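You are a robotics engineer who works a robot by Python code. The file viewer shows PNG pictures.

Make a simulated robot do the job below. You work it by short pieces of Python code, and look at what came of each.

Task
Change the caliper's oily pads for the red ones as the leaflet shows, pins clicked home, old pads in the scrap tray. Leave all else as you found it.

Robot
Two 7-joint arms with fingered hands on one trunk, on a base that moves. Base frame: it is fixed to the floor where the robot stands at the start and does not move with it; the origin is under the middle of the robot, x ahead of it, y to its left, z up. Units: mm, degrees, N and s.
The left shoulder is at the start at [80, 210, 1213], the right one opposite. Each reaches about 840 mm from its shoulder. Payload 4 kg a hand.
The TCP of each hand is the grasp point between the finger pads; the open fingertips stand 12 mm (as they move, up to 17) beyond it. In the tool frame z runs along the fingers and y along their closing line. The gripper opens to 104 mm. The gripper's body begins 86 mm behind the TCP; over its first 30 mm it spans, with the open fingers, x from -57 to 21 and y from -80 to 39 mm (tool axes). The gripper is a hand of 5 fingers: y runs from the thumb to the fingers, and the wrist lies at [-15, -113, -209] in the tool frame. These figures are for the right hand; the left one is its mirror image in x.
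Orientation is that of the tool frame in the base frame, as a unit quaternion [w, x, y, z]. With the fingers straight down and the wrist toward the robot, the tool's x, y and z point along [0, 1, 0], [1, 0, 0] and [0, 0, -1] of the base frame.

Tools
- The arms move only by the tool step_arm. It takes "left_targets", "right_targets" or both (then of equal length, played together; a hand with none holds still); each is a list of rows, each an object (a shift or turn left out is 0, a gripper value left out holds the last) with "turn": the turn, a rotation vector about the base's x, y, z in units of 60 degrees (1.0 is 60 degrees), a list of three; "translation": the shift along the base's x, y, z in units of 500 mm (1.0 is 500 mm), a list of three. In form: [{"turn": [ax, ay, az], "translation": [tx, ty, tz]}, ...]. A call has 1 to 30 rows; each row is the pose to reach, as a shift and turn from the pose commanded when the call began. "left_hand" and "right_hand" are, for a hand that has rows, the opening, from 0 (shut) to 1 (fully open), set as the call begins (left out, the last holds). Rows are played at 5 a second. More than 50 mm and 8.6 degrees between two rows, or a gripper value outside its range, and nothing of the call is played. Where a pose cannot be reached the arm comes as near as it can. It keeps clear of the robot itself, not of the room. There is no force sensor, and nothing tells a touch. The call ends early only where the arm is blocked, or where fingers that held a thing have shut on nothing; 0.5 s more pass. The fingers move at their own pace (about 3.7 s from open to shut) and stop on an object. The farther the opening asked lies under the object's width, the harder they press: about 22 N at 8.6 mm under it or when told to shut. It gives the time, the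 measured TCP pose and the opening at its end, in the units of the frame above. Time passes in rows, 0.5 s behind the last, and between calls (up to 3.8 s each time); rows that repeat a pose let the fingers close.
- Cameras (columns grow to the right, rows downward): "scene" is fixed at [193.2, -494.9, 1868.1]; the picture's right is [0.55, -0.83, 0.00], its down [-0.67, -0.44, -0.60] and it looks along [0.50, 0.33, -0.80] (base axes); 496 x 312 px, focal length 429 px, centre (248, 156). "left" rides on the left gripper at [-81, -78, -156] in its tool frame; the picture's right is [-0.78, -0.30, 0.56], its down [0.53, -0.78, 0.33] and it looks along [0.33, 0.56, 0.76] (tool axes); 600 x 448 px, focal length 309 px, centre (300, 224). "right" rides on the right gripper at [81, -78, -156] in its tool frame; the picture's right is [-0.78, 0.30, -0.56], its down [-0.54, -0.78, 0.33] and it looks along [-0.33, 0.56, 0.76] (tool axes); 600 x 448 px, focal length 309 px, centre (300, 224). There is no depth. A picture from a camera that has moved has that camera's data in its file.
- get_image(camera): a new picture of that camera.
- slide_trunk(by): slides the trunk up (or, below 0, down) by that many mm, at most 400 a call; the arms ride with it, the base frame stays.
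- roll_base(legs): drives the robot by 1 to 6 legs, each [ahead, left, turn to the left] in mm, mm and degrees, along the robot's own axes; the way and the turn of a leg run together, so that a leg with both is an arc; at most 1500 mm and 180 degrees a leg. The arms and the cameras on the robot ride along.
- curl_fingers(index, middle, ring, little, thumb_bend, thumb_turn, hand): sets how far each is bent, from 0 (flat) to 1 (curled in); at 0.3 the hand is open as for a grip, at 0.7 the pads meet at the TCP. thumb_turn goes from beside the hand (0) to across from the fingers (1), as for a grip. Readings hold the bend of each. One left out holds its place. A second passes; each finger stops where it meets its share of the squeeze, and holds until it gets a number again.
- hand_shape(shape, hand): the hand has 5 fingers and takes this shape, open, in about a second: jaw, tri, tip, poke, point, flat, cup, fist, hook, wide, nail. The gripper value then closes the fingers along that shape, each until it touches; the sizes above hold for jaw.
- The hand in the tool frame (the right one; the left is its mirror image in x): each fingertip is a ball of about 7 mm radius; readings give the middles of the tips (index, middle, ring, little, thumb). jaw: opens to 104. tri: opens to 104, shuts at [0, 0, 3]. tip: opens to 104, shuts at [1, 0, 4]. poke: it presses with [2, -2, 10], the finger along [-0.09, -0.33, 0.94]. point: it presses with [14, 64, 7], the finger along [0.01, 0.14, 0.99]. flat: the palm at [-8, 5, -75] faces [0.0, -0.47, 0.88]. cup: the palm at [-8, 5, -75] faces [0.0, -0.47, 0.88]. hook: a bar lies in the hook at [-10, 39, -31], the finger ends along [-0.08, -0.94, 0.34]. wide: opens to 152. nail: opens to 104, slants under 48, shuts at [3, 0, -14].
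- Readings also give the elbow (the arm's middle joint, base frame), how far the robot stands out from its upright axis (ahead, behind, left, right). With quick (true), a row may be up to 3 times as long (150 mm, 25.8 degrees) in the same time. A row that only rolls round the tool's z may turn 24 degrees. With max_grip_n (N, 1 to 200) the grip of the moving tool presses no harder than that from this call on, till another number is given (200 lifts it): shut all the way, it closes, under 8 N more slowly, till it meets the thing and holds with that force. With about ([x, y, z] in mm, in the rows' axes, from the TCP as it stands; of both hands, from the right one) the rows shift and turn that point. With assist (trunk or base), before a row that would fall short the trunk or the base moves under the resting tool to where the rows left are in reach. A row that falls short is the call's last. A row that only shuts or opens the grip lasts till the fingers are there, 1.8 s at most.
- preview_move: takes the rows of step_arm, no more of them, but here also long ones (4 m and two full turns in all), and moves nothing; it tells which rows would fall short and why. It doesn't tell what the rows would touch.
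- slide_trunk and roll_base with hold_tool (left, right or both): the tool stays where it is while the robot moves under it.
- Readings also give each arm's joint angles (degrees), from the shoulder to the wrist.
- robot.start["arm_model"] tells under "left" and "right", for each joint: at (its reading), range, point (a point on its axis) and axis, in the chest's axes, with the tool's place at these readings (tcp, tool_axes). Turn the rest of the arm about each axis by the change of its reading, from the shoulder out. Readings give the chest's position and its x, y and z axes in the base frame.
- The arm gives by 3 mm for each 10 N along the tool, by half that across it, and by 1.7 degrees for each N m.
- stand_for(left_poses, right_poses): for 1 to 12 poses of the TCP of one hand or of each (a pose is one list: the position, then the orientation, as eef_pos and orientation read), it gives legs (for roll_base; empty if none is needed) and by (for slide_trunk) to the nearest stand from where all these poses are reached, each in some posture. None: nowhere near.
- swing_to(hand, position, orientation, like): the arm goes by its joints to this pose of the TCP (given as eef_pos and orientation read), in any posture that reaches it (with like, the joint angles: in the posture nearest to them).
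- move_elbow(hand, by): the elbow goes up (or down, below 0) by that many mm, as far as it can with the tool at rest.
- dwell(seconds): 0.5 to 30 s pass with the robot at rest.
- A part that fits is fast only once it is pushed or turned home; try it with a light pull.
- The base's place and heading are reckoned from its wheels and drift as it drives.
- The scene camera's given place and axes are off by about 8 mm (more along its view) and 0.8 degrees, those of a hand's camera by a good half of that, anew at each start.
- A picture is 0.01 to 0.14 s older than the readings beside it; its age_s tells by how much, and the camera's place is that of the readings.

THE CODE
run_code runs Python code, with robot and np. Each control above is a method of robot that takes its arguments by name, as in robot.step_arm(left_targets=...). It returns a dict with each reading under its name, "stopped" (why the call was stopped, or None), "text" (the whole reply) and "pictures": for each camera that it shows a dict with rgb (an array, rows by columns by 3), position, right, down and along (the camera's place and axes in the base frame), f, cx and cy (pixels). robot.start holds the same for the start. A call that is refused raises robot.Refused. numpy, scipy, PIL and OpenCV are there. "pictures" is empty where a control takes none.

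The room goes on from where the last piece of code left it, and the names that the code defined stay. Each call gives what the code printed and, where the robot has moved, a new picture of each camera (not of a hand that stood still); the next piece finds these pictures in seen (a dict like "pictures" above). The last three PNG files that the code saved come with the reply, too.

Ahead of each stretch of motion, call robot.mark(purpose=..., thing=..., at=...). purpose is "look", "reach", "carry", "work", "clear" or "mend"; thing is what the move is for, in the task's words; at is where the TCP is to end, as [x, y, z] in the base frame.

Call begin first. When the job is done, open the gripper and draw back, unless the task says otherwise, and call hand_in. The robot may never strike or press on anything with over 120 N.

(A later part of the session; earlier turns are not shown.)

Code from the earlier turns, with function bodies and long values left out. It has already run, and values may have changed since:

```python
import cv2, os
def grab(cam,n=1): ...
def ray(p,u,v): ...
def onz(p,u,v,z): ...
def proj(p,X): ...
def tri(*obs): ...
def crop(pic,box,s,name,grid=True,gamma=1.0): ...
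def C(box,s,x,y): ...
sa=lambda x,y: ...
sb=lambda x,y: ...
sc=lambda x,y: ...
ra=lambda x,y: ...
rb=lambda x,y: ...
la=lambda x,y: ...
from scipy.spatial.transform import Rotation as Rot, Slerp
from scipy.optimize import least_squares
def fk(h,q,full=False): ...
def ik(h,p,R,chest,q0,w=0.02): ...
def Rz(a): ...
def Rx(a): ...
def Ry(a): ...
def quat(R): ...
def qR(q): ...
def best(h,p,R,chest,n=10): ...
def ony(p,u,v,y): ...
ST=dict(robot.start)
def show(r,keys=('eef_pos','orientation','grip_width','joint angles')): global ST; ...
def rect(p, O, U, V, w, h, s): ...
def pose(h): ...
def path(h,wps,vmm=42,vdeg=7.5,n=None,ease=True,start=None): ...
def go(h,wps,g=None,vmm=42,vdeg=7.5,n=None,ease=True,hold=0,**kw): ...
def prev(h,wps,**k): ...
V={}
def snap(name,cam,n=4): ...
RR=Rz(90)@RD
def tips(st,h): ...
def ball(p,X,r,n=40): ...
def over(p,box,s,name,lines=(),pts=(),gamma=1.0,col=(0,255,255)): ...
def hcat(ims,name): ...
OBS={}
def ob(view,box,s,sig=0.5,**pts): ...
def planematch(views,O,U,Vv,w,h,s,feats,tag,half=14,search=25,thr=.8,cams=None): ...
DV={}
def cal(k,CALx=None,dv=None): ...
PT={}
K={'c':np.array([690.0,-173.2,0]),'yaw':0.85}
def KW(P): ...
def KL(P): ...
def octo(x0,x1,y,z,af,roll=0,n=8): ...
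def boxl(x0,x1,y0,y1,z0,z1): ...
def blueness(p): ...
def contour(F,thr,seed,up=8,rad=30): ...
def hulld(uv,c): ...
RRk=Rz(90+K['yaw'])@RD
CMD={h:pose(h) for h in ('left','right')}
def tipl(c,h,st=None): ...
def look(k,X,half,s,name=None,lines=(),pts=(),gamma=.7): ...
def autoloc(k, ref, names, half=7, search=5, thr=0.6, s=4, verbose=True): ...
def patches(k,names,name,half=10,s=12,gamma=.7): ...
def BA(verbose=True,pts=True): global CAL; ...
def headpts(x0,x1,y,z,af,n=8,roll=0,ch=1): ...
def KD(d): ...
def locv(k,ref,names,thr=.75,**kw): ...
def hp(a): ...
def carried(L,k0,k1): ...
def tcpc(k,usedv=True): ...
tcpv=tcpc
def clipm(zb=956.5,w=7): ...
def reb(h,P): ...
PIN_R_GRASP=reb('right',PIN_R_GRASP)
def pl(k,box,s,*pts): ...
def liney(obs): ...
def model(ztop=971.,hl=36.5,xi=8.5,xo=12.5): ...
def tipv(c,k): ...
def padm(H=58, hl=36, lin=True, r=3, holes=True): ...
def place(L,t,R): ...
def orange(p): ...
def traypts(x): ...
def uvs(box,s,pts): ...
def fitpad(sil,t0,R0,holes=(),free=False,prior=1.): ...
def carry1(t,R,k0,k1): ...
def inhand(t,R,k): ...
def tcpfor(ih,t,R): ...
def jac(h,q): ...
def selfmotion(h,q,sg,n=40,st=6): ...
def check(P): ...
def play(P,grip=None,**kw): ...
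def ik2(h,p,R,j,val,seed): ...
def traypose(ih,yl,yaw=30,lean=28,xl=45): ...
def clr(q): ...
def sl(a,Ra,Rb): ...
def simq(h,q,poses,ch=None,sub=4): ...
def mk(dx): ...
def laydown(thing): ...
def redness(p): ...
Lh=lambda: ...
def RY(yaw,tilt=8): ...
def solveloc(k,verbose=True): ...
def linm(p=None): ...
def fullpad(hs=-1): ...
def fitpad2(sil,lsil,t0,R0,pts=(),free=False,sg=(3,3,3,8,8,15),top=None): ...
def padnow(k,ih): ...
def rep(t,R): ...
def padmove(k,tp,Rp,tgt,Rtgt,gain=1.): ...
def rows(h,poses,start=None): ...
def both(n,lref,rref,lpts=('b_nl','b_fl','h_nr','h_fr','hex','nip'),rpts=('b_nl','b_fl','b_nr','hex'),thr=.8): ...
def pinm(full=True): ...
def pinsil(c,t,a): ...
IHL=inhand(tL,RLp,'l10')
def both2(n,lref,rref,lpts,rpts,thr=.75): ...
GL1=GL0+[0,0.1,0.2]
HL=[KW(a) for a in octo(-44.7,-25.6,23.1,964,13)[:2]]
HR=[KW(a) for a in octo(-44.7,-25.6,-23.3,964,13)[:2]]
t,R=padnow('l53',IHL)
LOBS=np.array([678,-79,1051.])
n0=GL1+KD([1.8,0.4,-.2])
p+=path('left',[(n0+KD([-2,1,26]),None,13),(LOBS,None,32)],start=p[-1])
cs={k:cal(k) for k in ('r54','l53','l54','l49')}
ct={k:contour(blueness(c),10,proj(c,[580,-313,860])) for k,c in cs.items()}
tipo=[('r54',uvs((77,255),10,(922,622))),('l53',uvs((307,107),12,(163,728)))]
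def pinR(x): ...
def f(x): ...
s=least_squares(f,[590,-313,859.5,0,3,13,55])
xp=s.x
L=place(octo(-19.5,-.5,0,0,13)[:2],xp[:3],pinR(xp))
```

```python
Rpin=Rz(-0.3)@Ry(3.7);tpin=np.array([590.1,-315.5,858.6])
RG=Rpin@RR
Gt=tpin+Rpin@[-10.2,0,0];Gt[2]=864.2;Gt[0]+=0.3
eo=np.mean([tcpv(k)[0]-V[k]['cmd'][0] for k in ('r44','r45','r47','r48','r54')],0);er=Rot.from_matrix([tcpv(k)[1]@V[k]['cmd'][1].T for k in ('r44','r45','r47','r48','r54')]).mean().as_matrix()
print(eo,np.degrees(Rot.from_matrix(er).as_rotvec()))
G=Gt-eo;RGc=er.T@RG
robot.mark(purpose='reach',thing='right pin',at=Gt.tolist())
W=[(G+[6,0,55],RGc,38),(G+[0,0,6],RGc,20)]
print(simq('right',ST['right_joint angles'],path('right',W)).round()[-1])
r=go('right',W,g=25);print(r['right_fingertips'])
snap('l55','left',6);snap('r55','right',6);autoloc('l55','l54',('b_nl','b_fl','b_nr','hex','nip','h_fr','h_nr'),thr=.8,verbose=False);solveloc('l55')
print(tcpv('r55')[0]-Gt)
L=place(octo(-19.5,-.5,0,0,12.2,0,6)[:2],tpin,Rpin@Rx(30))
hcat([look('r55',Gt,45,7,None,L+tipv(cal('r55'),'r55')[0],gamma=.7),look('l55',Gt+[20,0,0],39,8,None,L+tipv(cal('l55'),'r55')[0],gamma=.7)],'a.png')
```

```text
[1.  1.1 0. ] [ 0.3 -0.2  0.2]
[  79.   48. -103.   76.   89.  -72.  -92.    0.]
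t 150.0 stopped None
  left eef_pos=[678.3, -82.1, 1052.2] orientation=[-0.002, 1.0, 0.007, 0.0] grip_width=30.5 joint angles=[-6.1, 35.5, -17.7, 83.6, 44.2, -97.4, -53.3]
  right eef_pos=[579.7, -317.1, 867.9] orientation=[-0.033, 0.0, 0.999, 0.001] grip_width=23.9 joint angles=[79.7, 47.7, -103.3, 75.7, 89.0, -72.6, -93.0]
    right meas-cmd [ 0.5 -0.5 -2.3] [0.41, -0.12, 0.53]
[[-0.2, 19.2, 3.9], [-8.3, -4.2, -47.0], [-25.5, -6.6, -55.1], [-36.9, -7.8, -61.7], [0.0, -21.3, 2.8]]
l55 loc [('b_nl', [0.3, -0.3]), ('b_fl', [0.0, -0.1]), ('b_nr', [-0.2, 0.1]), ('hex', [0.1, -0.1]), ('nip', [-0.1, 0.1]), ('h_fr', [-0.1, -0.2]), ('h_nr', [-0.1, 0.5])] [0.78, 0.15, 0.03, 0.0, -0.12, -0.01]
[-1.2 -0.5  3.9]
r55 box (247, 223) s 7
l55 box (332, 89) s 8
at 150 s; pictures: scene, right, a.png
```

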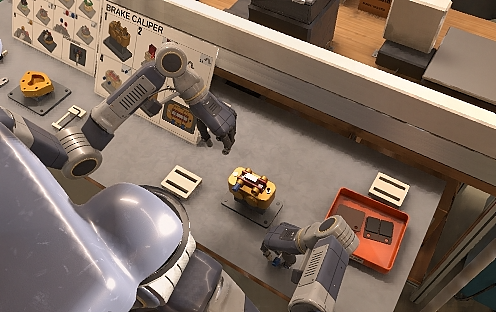

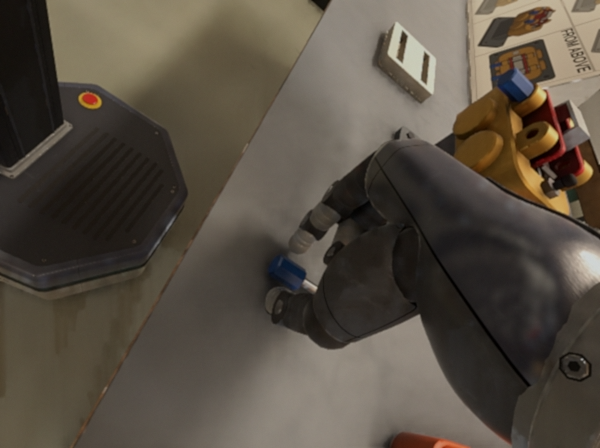

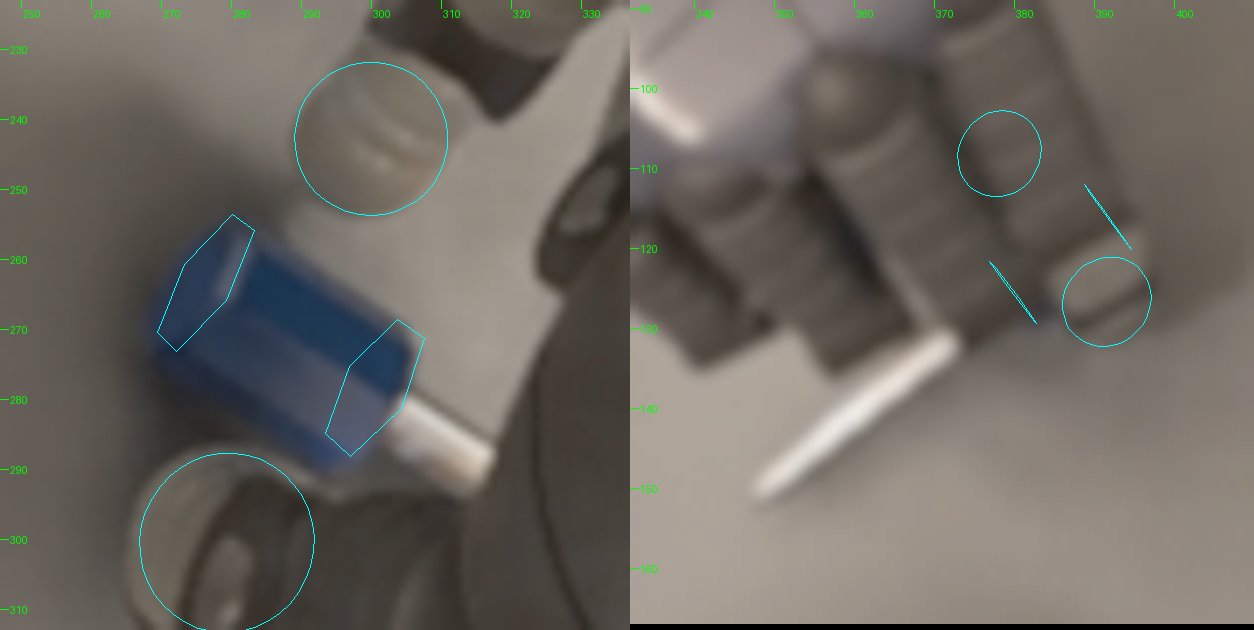

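```python
autoloc('r55','r54',('h_nl','h_fl','h_fr'),thr=.8)
PT['pinhead']=tpin+Rpin@[-10,0,0];c55=cal('r55');cc_=contour(blueness(c55),5,(286,272));m=cv2.moments(cv2.convexHull(cc_.astype(np.float32)));OBS[('r55','pinhead')]=(m['m10']/m['m00'],m['m01']/m['m00'],.5)
solveloc('r55');e=tcpv('r55')[0]-Gt;print(e)
assert abs(e[:2]).max()<3.5 and 3<e[2]<7
G=CMD['right'][0]-e+[0,0.5,-0.2]
r=go('right',[(G,None,3)],ease=False)
r=play({'right':[CMD['right']]*4},{'right':0},max_grip_n=200);print(r['right_fingertips'])
snap('l56','left',8);snap('r56','right',6);autoloc('l56','l54',('b_nl','b_fl','b_nr','hex','nip','h_fr','h_nr'),thr=.8,verbose=False);solveloc('l56')
autoloc('r56','r55',('h_nl','h_fl','h_fr'),thr=.8,verbose=False);solveloc('r56');print(tcpv('r56')[0]-Gt)
hcat([crop(V[k],(255,235,335,310),8,'/tmp/x.jpg',gamma=.6) for k in ('r7','r56')],'a.png')
look('l56',Gt+[30,0,0],35,12,'b.png',pinsil(cal('l56'),tpin,Rpin[:,0]),gamma=.8)
```

```text
r55 [('h_nl', 0.99, [0.5, -1.25]), ('h_fl', 0.99, [0.25, -0.25]), ('h_fr', 0.99, [-0.25, -0.75])]
r55 loc [('h_nl', [-0.2, -0.4]), ('h_fl', [-0.1, 0.2]), ('h_fr', [0.1, 0.3]), ('pinhead', [0.2, -0.1])] [0.75, 1.45, 0.27, -0.06, -0.0, 0.09]
[-0.6  0.9  4.1]
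t 150.6 stopped None
  left eef_pos=[678.4, -82.1, 1052.2] orientation=[-0.002, 1.0, 0.007, 0.0] grip_width=30.5 joint angles=[-6.1, 35.5, -17.7, 83.6, 44.2, -97.4, -53.3]
  right eef_pos=[580.9, -316.5, 865.3] orientation=[-0.033, 0.0, 0.999, 0.001] grip_width=23.9 joint angles=[79.4, 47.4, -103.1, 74.9, 89.0, -72.4, -93.4]
    right meas-cmd [ 1.1  0.5 -0.6] [0.41, -0.12, 0.53]
t 152.6 stopped None
  left eef_pos=[678.2, -82.1, 1052.2] orientation=[-0.002, 1.0, 0.007, 0.0] grip_width=30.5 joint angles=[-6.1, 35.5, -17.7, 83.5, 44.2, -97.4, -53.3]
  right eef_pos=[581.7, -316.0, 866.0] orientation=[-0.034, 0.001, 0.999, 0.001] grip_width=4.3 joint angles=[79.4, 47.5, -103.1, 75.1, 89.0, -72.5, -93.3]
    right meas-cmd [1.9 1.  0.1] [0.41, -0.01, 0.42]
[[1.2, 7.5, 3.9], [-7.5, -4.2, -57.6], [-24.4, -6.2, -64.1], [-36.1, -5.9, -70.1], [-0.4, -12.3, 2.9]]
l56 loc [('b_nl', [0.4, -0.0]), ('b_fl', [-0.0, -0.0]), ('b_nr', [-0.2, 0.1]), ('hex', [0.2, -0.2]), ('nip', [-0.3, -0.0]), ('h_fr', [0.1, -0.2]), ('h_nr', [-0.3, 0.4])] [0.57, 0.08, -0.1, -0.0, -0.14, 0.01]
r56 loc [('h_nl', [-0.1, -0.2]), ('h_fl', [-0.1, -0.0]), ('h_fr', [0.2, 0.2])] [-0.08, -0.13, 0.18, 0.04, 0.01, 0.05]
[-0.3 -0.6  1.9]
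l56 box (330, 97) s 12
at 153 s; pictures: scene, right, a.png, b.png
```

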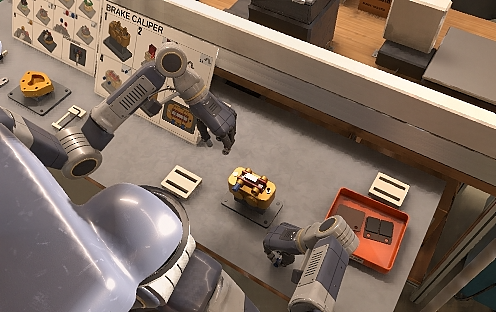

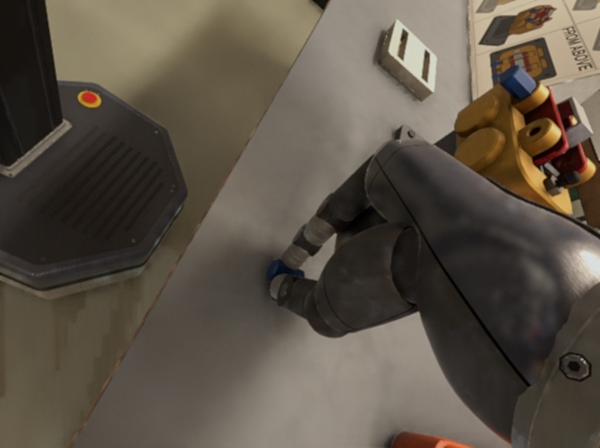

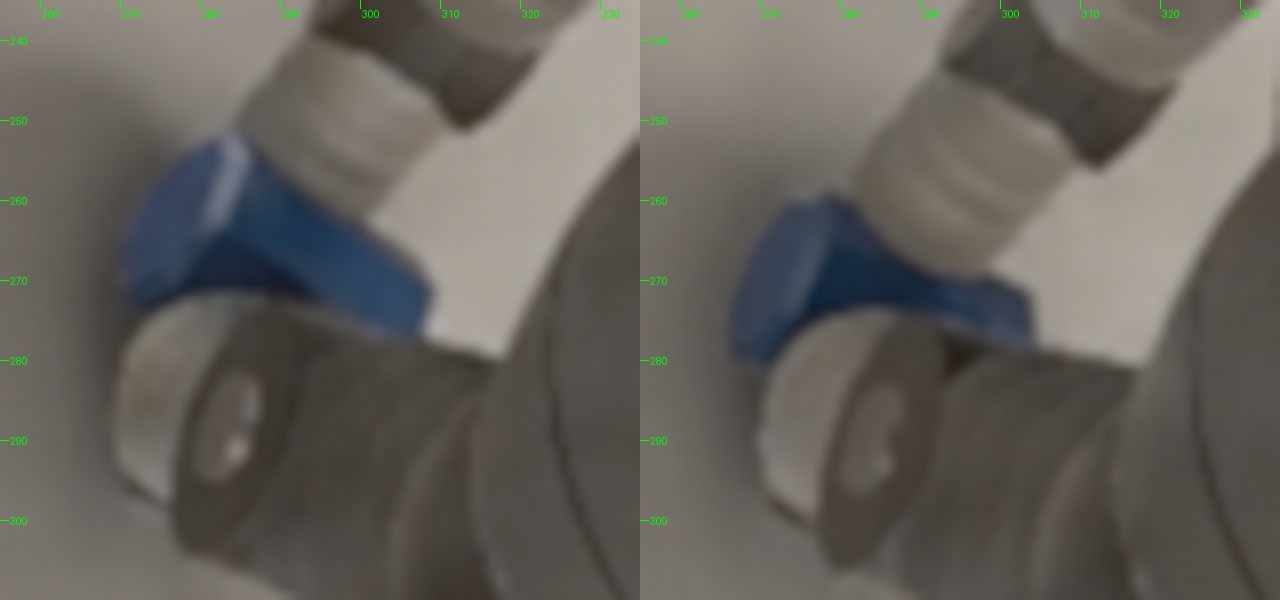

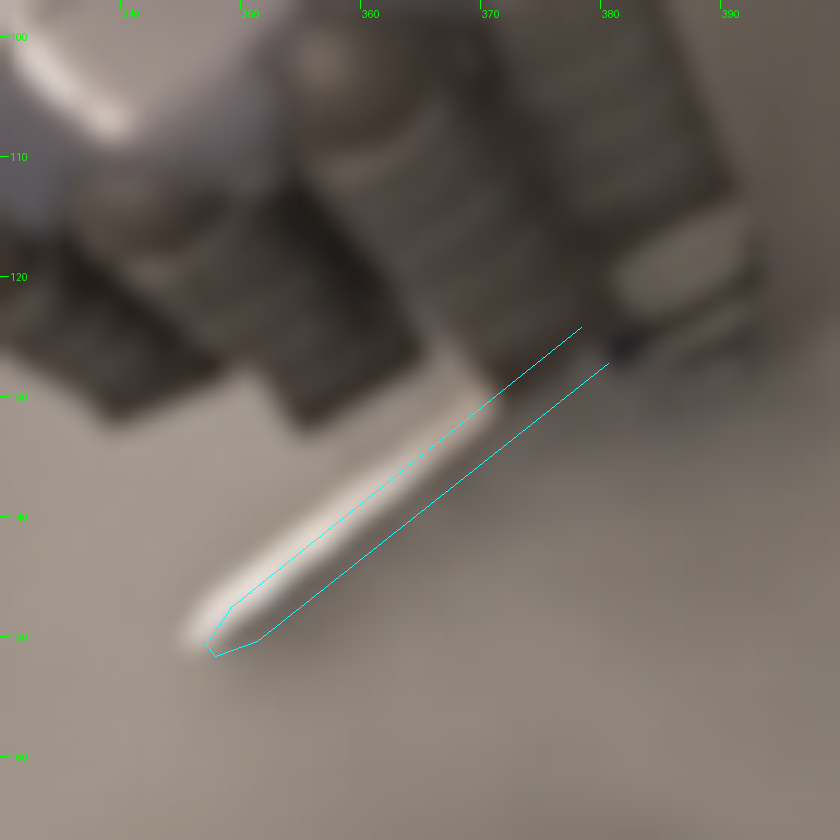

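```python
import inspect
snap('r57','right',8)
for k in ('r3','r6','r7','r8','r55','r56'): print(k,V[k]['cmd'][0],V[k]['st']['right_grip_width'],V[k]['st']['right_fingertips'][0],V[k]['st']['right_fingertips'][4])
ims=[]
for k in ('r6','r7','r55','r57'):
    t,R=tcpv(k)
    ims.append(look(k,t+R@np.array([0,0,3]),45,5))
hcat(ims[:2],'a.png');hcat(ims[2:],'b.png')
```

```text
r3 [ 655.1 -195.   968.3] 24.2 [1.2, 19.8, 4.5] [0.3, -21.1, 3.0]
r6 [ 590.1 -197.5  968.3] 6.2 [1.0, 11.2, 5.0] [0.2, -10.6, 2.9]
r7 [ 581.2 -312.9  865.8] 6.3 [1.0, 11.2, 5.0] [1.1, -11.9, 3.3]
r8 [ 669.2 -292.9 1015.3] 41.6 [0.3, 28.0, 4.8] [0.0, -29.7, 2.7]
r55 [ 579.2 -316.6  870.2] 23.9 [-0.2, 19.2, 3.9] [0.0, -21.3, 2.8]
r56 [ 579.8 -317.   865.9] 4.3 [1.2, 7.5, 3.9] [-0.4, -12.3, 2.9]
r6 box (246, 223) s 5
r7 box (246, 223) s 5
r55 box (246, 223) s 5
r57 box (246, 223) s 5
at 153 s; pictures: a.png, b.png
```

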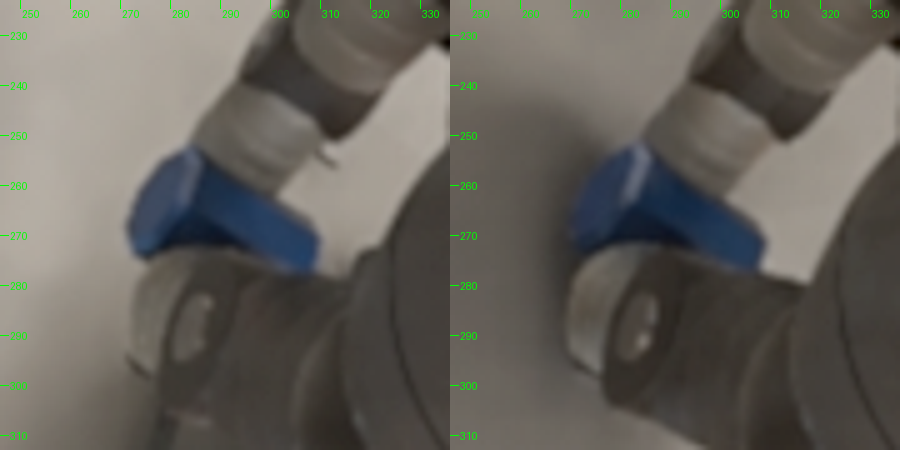

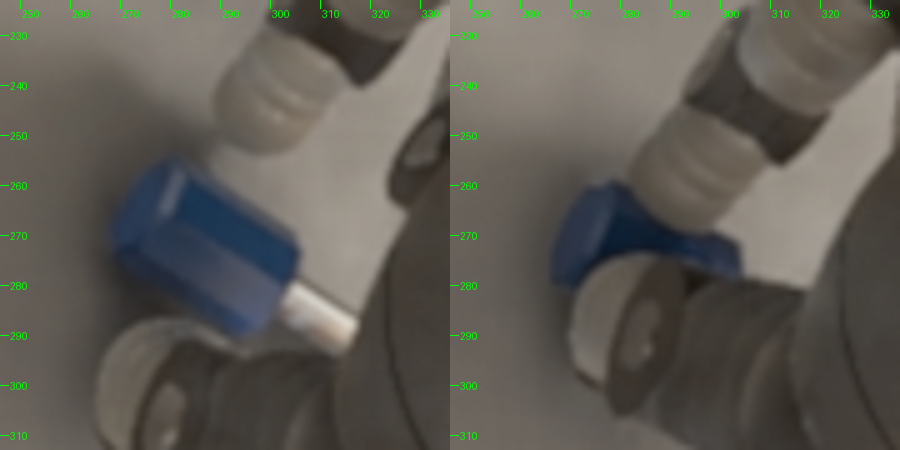

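```python
for k in ['l%d'%i for i in range(44,55)]:
    if k in V: print(k,V[k]['cmd'][0],V[k]['st']['left_eef_pos'],V[k]['st']['left_grip_width'],V[k]['st']['left_fingertips'][0],V[k]['st']['left_fingertips'][4], tcpv(k)[0])
for k in ('r7','r53','r54','r55','r56','r57'): print(k,V[k]['cmd'][0],V[k]['st']['right_eef_pos'],tcpv(k)[0],k in DV)
print(HR)
```

```text
l44 [ 687.4  -38.6 1012.2] [685.2, -40.5, 1012.0] 6.3 [-0.8, 9.7, 4.0] [-0.2, -12.1, 3.0] [ 687.5  -40.3 1012.2]
l45 [ 687.4  -38.6 1012.2] [685.2, -40.5, 1012.0] 6.3 [-0.8, 9.7, 4.0] [-0.2, -12.1, 3.0] [ 687.5  -40.2 1012.3]
l46 [ 687.4  -38.6 1012.2] [685.4, -40.4, 1011.9] 6.3 [-0.8, 9.7, 4.0] [-0.2, -12.1, 3.0] [ 687.4  -40.4 1011.9]
l47 [ 687.4  -38.6 1012.2] [685.2, -40.5, 1012.1] 6.3 [-0.8, 9.7, 4.0] [-0.2, -12.1, 3.0] [ 687.5  -40.1 1012.4]
l48 [ 687.4  -38.6 1012.2] [686.6, -39.7, 1011.6] 6.3 [-0.8, 9.7, 4.0] [-0.2, -12.1, 3.0] [ 687.2  -40.9 1012.9]
l49 [ 588.4 -151.4  968.4] [587.1, -152.4, 967.4] 6.3 [-0.8, 9.7, 4.0] [-0.2, -12.1, 3.0] [ 587.8 -151.5  968.7]
l50 [ 625.4 -150.7  968.6] [623.2, -151.8, 968.1] 6.3 [-0.8, 9.7, 4.0] [-0.8, -12.3, 2.9] [ 623.9 -151.6  969. ]
l51 [ 655.8 -150.   968.4] [651.4, -150.8, 967.9] 6.3 [-0.8, 9.7, 4.0] [-0.8, -12.3, 2.9] [ 652.  -151.1  968.6]
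l52 [ 660.8 -149.7  968.4] [655.1, -151.5, 967.7] 6.3 [-0.8, 9.7, 4.0] [-0.8, -12.3, 2.9] [ 655.9 -150.8  968.7]
l53 [ 653.  -149.8  968.4] [653.7, -150.4, 967.2] 6.3 [-0.8, 9.7, 4.0] [-0.3, -12.6, 2.9] [ 654.3 -150.9  969. ]
l54 [ 678.  -79. 1051.] [678.3, -81.8, 1052.6] 30.5 [0.6, 22.8, 3.7] [-0.3, -21.8, 2.5] [ 679.6  -81.9 1052.8]
r7 [ 581.2 -312.9  865.8] [579.7, -314.6, 864.4] [ 580.8 -314.7  866.8] False
r53 [ 666. -292. 1016.] [669.1, -292.6, 1015.2] [ 668.  -290.5 1014.7] True
r54 [ 666. -292. 1016.] [669.0, -292.5, 1015.2] [ 667.9 -290.4 1014.7] True
r55 [ 579.2 -316.6  870.2] [579.7, -317.1, 867.9] [ 579.6 -314.5  868.3] True
r56 [ 579.8 -317.   865.9] [581.7, -316.0, 866.0] [ 579.9 -316.1  866.1] True
r57 [ 579.8 -317.   865.9] [581.7, -316.0, 866.0] [ 580.1 -316.1  865.9] False
[array([[ 645.3, -190.8,  966.7],
       [ 645.3, -194.6,  970.5],
       [ 645.4, -200. ,  970.5],
       [ 645.5, -203.8,  966.7],
       [ 645.5, -203.8,  961.3],
       [ 645.4, -200. ,  957.5],
       [ 645.3, -194.6,  957.5],
       [ 645.3, -190.8,  961.3],
       [ 645.3, -190.8,  966.7]]), array([[ 664.4, -190.5,  966.7],
       [ 664.4, -194.3,  970.5],
       [ 664.5, -199.7,  970.5],
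       [ 664.6, -203.5,  966.7],
       [ 664.6, -203.5,  961.3],
       [ 664.5, -199.7,  957.5],
       [ 664.4, -194.3,  957.5],
       [ 664.4, -190.5,  961.3],
       [ 664.4, -190.5,  966.7]])]
at 153 s; pictures: none, as the robot has not moved
```

```python
for k in ['l%d'%i for i in range(38,45)]:
    if k in V: print(k,V[k]['cmd'][0],V[k]['st']['left_eef_pos'],V[k]['st']['left_grip_width'],V[k]['st']['left_fingertips'][0],V[k]['st']['left_fingertips'][4], tcpv(k)[0])
print(tpin,Rpin)
ims=[]
HD=octo(-20,0,0,0,13,n=24)
t,R=tcpv('r7');tp=t+R@np.array([-10.4,-1.1,3.2]);Rp=R@RR.T
ims.append(look('r7',t+R@np.array([0,0,3]),40,6,lines=place(HD,tp,Rp)))
t,R=tcpv('r55');ims.append(look('r55',t+R@np.array([0,0,3]),40,6,lines=place(HD,tpin,Rpin)+pinsil(cal('r55'),tpin,Rpin[:,0])))
t,R=tcpv('r56');ims.append(look('r56',t+R@np.array([0,0,3]),40,6,lines=place(HD,tpin,Rpin)+pinsil(cal('r56'),tpin,Rpin[:,0])))
hcat(ims,'a.png')
ims=[]
for k in ('l41','l42','l43'):
    t,R=tcpv(k);ims.append(look(k,t+R@np.array([0,0,3]),40,6))
hcat(ims,'b.png')
```

```text
l38 [ 700.  190. 1025.] [699.8, 188.1, 1024.0] 6.2 [-0.8, 9.7, 4.0] [0.0, -12.6, 3.0] [ 702.1  189.4 1024.1]
l39 [ 700.  190. 1025.] [699.3, 188.2, 1023.6] 6.2 [-0.8, 9.7, 4.0] [1.2, -11.6, 3.2] [ 701.4  189.6 1025.1]
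l40 [ 687.4  -38.6 1012.2] [685.4, -40.1, 1012.0] 6.3 [-0.8, 9.7, 4.0] [-0.2, -12.1, 3.0] [ 687.7  -39.9 1012.2]
l41 [ 687.4  -38.6 1012.2] [685.3, -40.0, 1012.0] 6.3 [-0.8, 9.7, 4.0] [-0.2, -12.1, 3.0] [ 687.6  -39.8 1012.2]
l42 [ 687.4  -38.6 1012.2] [685.2, -40.0, 1012.0] 6.3 [-0.8, 9.7, 4.0] [-0.2, -12.1, 3.0] [ 687.4  -39.9 1012.3]
l43 [ 687.4  -38.6 1012.2] [685.2, -40.0, 1012.1] 6.3 [-0.8, 9.7, 4.0] [-0.2, -12.1, 3.0] [ 687.5  -39.7 1012.2]
l44 [ 687.4  -38.6 1012.2] [685.2, -40.5, 1012.0] 6.3 [-0.8, 9.7, 4.0] [-0.2, -12.1, 3.0] [ 687.5  -40.3 1012.2]
[ 590.1 -315.5  858.6] [[ 1.   0.   0.1]
 [-0.   1.  -0. ]
 [-0.1  0.   1. ]]
r7 box (251, 228) s 6
r55 box (251, 228) s 6
r56 box (251, 228) s 6
l41 box (264, 241) s 6
l42 box (264, 241) s 6
l43 box (264, 241) s 6
at 153 s; pictures: a.png, b.png
```

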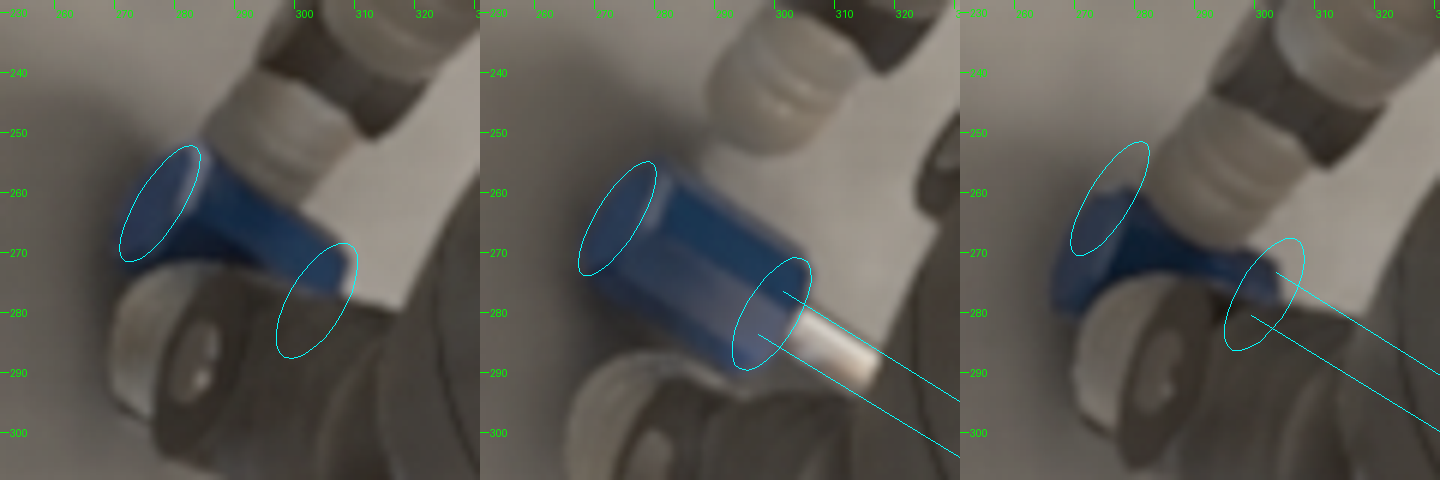

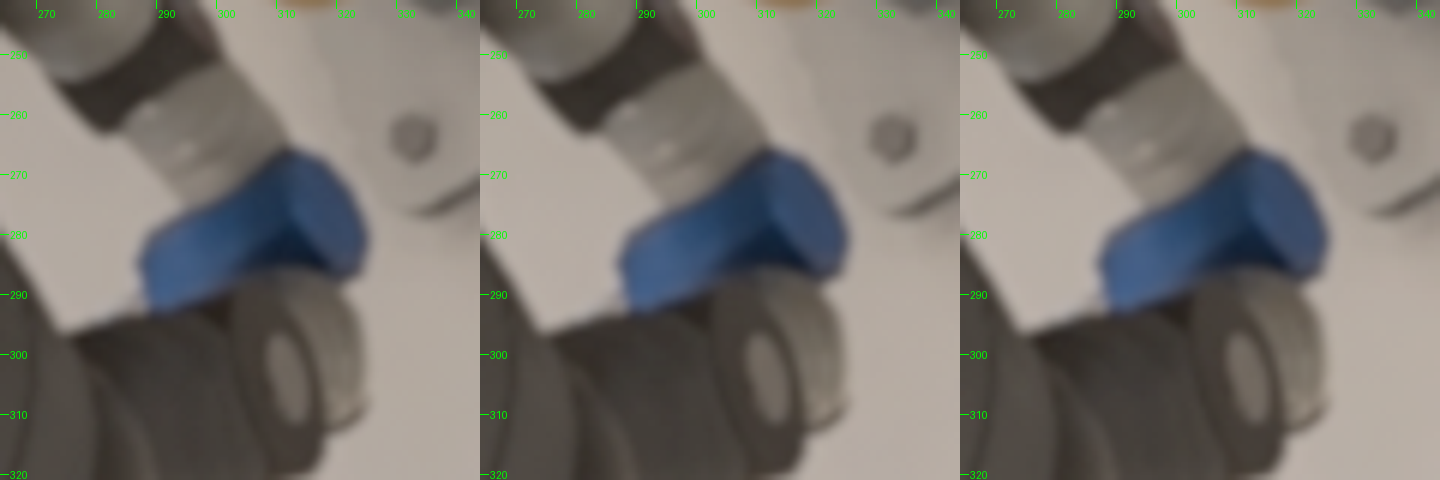

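```python
p0,R0c=CMD['right']
tg=np.array([580.8,-318.0,861.2])
robot.mark(purpose='mend',thing='right pin',at=tg.tolist())
rows=[(p0,R0c),(p0+(tg-p0)*.25,R0c),(p0+(tg-p0)*.65,R0c),(tg,R0c)]
r=play({'right':rows},{'right':20})
snap('r58','right',8)
print(pose('right')[0],ST['right_grip_width'],ST['right_fingertips'][0],ST['right_fingertips'][4],tcpv('r58')[0])
ims=[]
for k in ('r55','r58','r3'):
    t,R=tcpv(k);tp=t+R@np.array([-10.4,-1.1,3.2]);Rp=R@RR.T
    ims.append(look(k,t+R@np.array([0,0,3]),40,6,lines=place(HD,tp,Rp)))
hcat(ims,'a.png')
```

```text
Traceback (most recent call last):
  File "code95", line 5, in <module>
    r=play({'right':rows},{'right':20})
  File "code48", line 12, in play
    assert check(P),'preview failed'
           ~~~~~^^^
  File "code48", line 7, in check
    t=robot.preview_move(**{h+'_targets':rows(h,p)})['text']
                                         ~~~~^^^^^
TypeError: 'list' object is not callable
at 153 s; pictures: none, as the robot has not moved
```

```python
import linecache,re
def rows(h,poses,start=None):
    p0,R0_=start or CMD[h];out=[];pv=np.zeros(3)
    for p,R in poses:
        v=np.degrees(Rot.from_matrix(R@R0_.T).as_rotvec());n=np.linalg.norm(v)
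        if n>90 and v@pv<0: v=v-360*v/n
        pv=v;out.append({'translation':((p-p0)/500).tolist(),'turn':(v/60).tolist()})
    return out
pc_,Rc_=CMD['right']
tg=np.array([580.8,-318.0,861.2])
robot.mark(purpose='mend',thing='right pin',at=tg.tolist())
ps_=[(pc_+(tg-pc_)*.05,Rc_),(pc_+(tg-pc_)*.25,Rc_),(pc_+(tg-pc_)*.65,Rc_),(tg,Rc_)]
r=play({'right':ps_},{'right':20})
snap('r58','right',8)
print(pose('right')[0],ST['right_grip_width'],ST['right_fingertips'][0],ST['right_fingertips'][4],tcpv('r58')[0])
ims=[]
for k in ('r55','r58','r3'):
    t,R=tcpv(k);tp=t+R@np.array([-10.4,-1.1,3.2]);Rp=R@RR.T
    ims.append(look(k,t+R@np.array([0,0,3]),40,6,lines=place(HD,tp,Rp)))
hcat(ims,'a.png')
```

```text
t 154.7 stopped None
  left eef_pos=[678.2, -81.7, 1051.3] orientation=[-0.002, 1.0, 0.007, 0.0] grip_width=30.5 joint angles=[-6.1, 35.5, -17.7, 83.6, 44.2, -97.4, -53.3]
  right eef_pos=[580.2, -319.1, 861.0] orientation=[-0.034, 0.001, 0.999, 0.002] grip_width=21.6 joint angles=[79.0, 47.1, -102.9, 73.8, 89.0, -72.3, -94.2]
    right meas-cmd [-0.6 -1.1 -0.2] [0.52, -0.01, 0.41]
[ 580.2 -319.1  861. ] 21.6 [1.6, 13.1, 3.2] [1.3, -14.1, 2.5] [ 580.9 -317.1  861.1]
r55 box (251, 228) s 6
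r58 box (251, 228) s 6
r3 box (251, 228) s 6
at 155 s; pictures: scene, right, a.png
```

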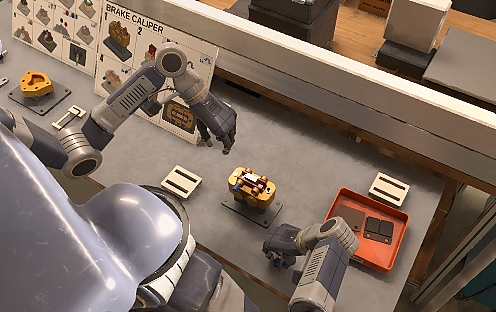

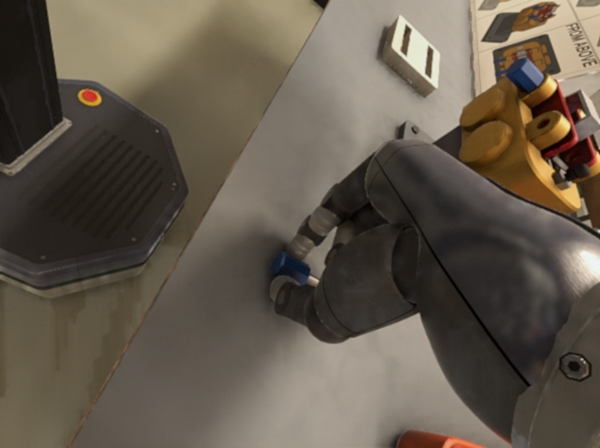

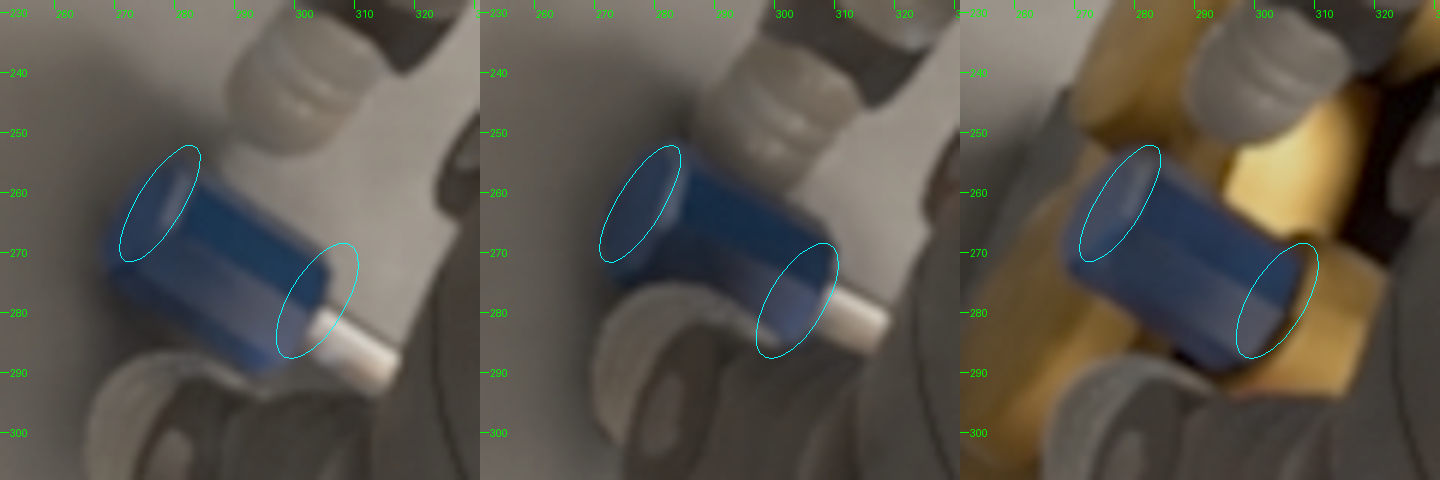

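```python
pc_,Rc_=CMD['right']
robot.mark(purpose='reach',thing='right pin',at=pc_.tolist())
r=play({'right':[(pc_,Rc_)]},{'right':0})
snap('r59','right',8)
print(pose('right')[0],ST['right_grip_width'],ST['right_fingertips'][0],ST['right_fingertips'][4],tcpv('r59')[0])
ims=[]
for k in ('r58','r59','r7'):
    t,R=tcpv(k);tp=t+R@np.array([-10.4,-1.1,3.2]);Rp=R@RR.T
    ims.append(look(k,t+R@np.array([0,0,3]),40,6,lines=place(HD,tp,Rp)))
hcat(ims,'a.png')
```

```text
t 155.6 stopped None
  left eef_pos=[678.2, -81.7, 1051.6] orientation=[-0.002, 1.0, 0.007, 0.0] grip_width=30.5 joint angles=[-6.1, 35.5, -17.7, 83.6, 44.2, -97.4, -53.3]
  right eef_pos=[580.0, -318.8, 861.0] orientation=[-0.035, 0.002, 0.999, 0.002] grip_width=15.1 joint angles=[79.0, 47.0, -103.0, 73.8, 89.0, -72.3, -94.2]
    right meas-cmd [-0.8 -0.8 -0.2] [0.52, 0.11, 0.3]
[ 580.  -318.8  861. ] 15.1 [1.0, 10.9, 2.7] [-0.2, -11.0, 0.6] [ 580.7 -316.9  861.2]
r58 box (251, 228) s 6
r59 box (251, 228) s 6
r7 box (251, 228) s 6
at 156 s; pictures: scene, right, a.png
```

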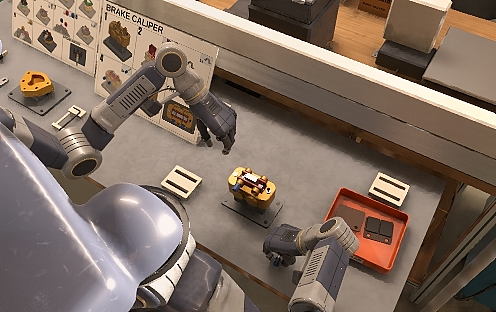

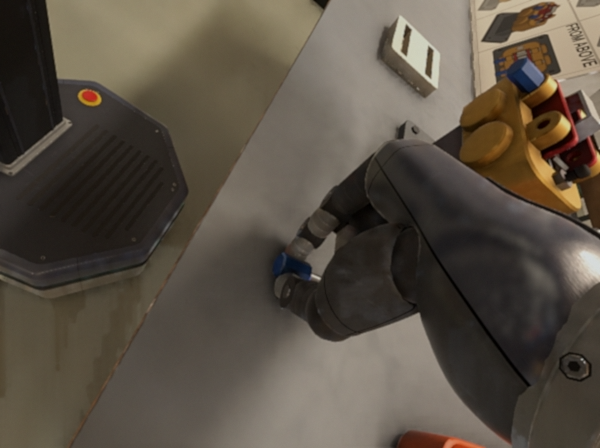

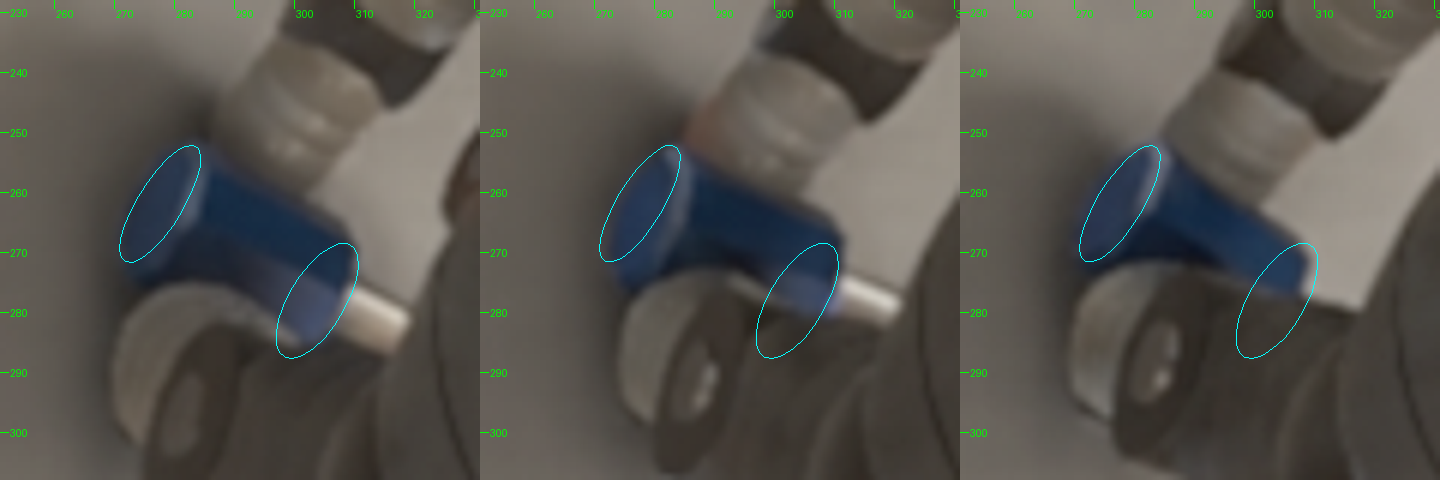

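```python
pc_,Rc_=CMD['right']
robot.mark(purpose='carry',thing='right pin',at=[589.,-199.,968.])
r=play({'right':[(pc_+[0,0,d],Rc_) for d in (1.2,2.6,4.5,8,12)]},{'right':0})
snap('r60','right',8)
print(pose('right')[0],ST['right_grip_width'],ST['right_fingertips'][0],ST['right_fingertips'][4],tcpv('r60')[0])
ims=[]
for k in ('r59','r60','r7'):
    t,R=tcpv(k);tp=t+R@np.array([-10.4,-1.1,3.2]);Rp=R@RR.T
    ims.append(look(k,t+R@np.array([0,0,3]),40,6,lines=place(HD,tp,Rp)))
hcat(ims,'a.png')
```

```text
t 156.9 stopped None
  left eef_pos=[678.2, -81.7, 1051.5] orientation=[-0.002, 1.0, 0.007, 0.0] grip_width=30.5 joint angles=[-6.1, 35.5, -17.7, 83.6, 44.2, -97.4, -53.3]
  right eef_pos=[580.9, -318.9, 872.9] orientation=[-0.035, 0.002, 0.999, 0.002] grip_width=15.1 joint angles=[79.7, 47.9, -102.6, 76.0, 89.0, -73.2, -92.7]
    right meas-cmd [ 0.1 -0.9 -0.3] [0.52, 0.11, 0.3]
[ 580.9 -318.9  872.9] 15.1 [1.0, 10.9, 2.7] [0.0, -11.0, 2.0] [ 580.4 -317.7  872.3]
r59 box (251, 228) s 6
r60 box (251, 228) s 6
r7 box (251, 228) s 6
at 157 s; pictures: scene, right, a.png
```

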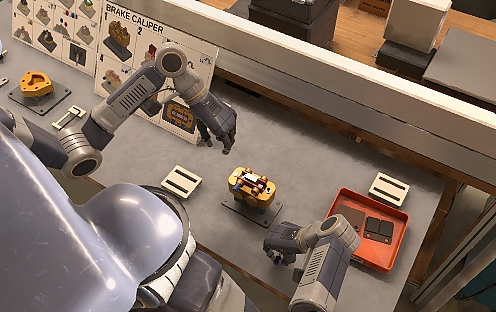

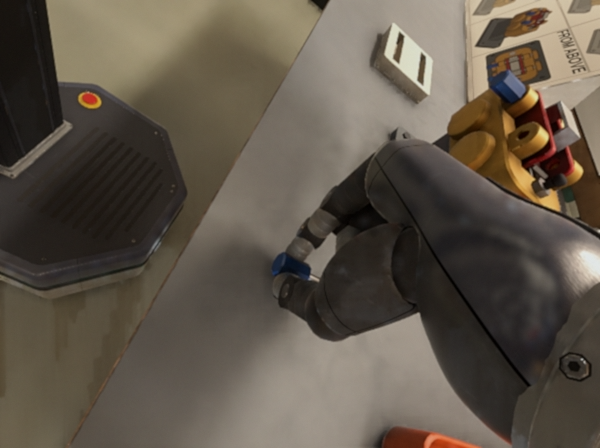

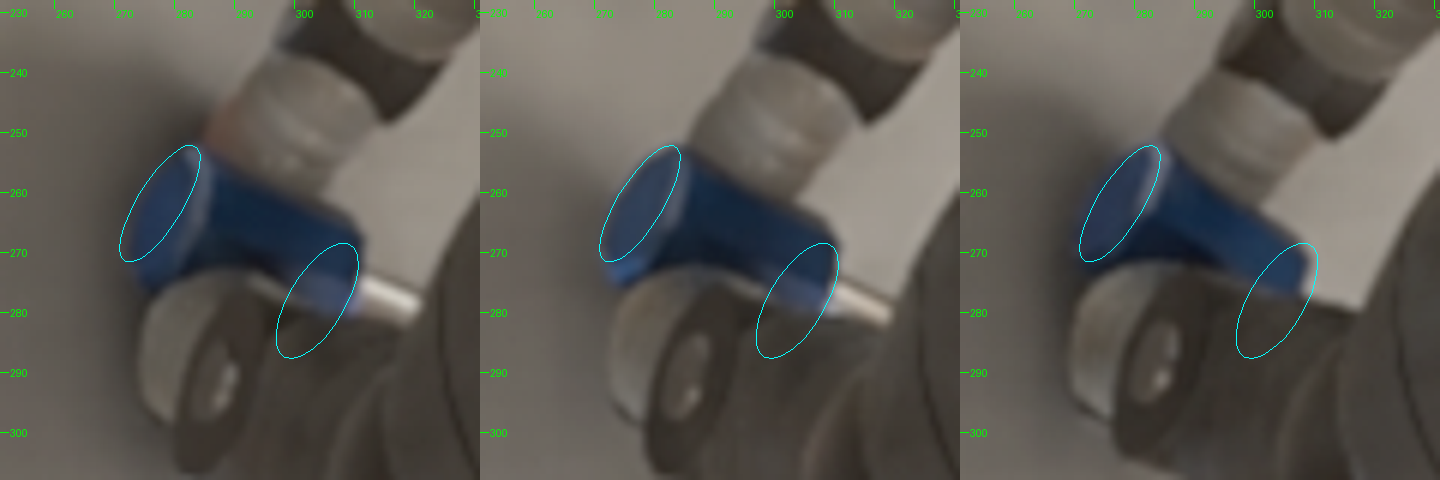

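```python
print(ST['right_bend'],V['r7']['st']['right_bend'])
R6=V['r6']['cmd'][1];print(np.degrees(Rot.from_matrix(R6@RR.T).as_rotvec()),np.degrees(Rot.from_matrix(RRk@RR.T).as_rotvec()),np.degrees(Rot.from_matrix(PIN_R_GRASP[1]@RR.T).as_rotvec()))
pc_,Rc_=CMD['right']
tg=np.array([586.,-197.6,967.8])
robot.mark(purpose='carry',thing='right pin',at=tg.tolist())
r=go('right',[([580,-292,930],sl(.45,Rc_,R6)),([581,-232,964],sl(.85,Rc_,R6)),(tg,R6)],vmm=24)
both2(61,'l54','r6',('b_nl','b_fl','b_nr','hex','nip','h_fr','h_nr'),('b_nr','b_fr','h_nl','b_nl'))
print(ST['right_grip_width'],ST['right_fingertips'][0],ST['right_fingertips'][4],tcpv('r61')[0],tcpv('r6')[0])
ims=[]
for k in ('r60','r61','r6'):
    t,R=tcpv(k);tp=t+R@np.array([-10.4,-1.1,3.2]);Rp=R@RR.T
    ims.append(look(k,t+R@np.array([0,0,3]),40,6,lines=place(HD,tp,Rp)))
hcat(ims,'a.png')
tp=KW([-93,-23.3,964]);ax=KD([1,0,0])
look('l61',KW([-60,-23.3,964]),(90,55),7,'b.png',lines=pinsil(cal('l61'),tp,ax)+place(HD,tp,Rz(.92))[:2]+HR[1:])
```

```text
[0.68, 1.0, 1.0, 1.0, 0.65, 1.0] [0.66, 1.0, 1.0, 1.0, 0.66, 1.0]
[ 0.2 -0.1  1.2] [0.  0.  0.9] [ 0.2 -0.1  1.2]
t 159.2 stopped None
  left eef_pos=[678.3, -81.5, 1051.5] orientation=[-0.002, 1.0, 0.007, 0.0] grip_width=30.5 joint angles=[-6.1, 35.5, -17.7, 83.6, 44.2, -97.4, -53.2]
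  right eef_pos=[587.0, -196.6, 967.9] orientation=[-0.001, -0.014, 1.0, 0.005] grip_width=14.5 joint angles=[71.2, 49.9, -100.5, 99.8, 82.2, -69.8, -64.8]
    right meas-cmd [1.  1.  0.1] [0.4, 0.24, 0.41]
l61 loc [('b_nl', [0.4, -0.2]), ('b_fl', [0.0, 0.0]), ('b_nr', [-0.2, 0.1]), ('hex', [-0.0, -0.0]), ('nip', [0.0, 0.1]), ('h_fr', [-0.1, -0.3]), ('h_nr', [-0.1, 0.4])] [0.83, -0.0, -0.31, 0.0, -0.12, -0.02]
r61 loc [('b_nr', [-0.2, -0.1]), ('b_fr', [0.1, -0.1]), ('h_nl', [-0.2, -0.1]), ('b_nl', [0.5, 7.0])] [-0.44, 1.03, -0.02, 0.14, 0.04, 0.14]
14.5 [1.0, 10.9, 2.7] [3.1, -11.1, 1.9] [ 586.7 -195.6  967.9] [ 590.4 -198.4  969.3]
r60 box (251, 228) s 6
r61 box (251, 228) s 6
r6 box (251, 228) s 6
l61 box (267, 111) s 7
at 159 s; pictures: scene, right, a.png, b.png
```

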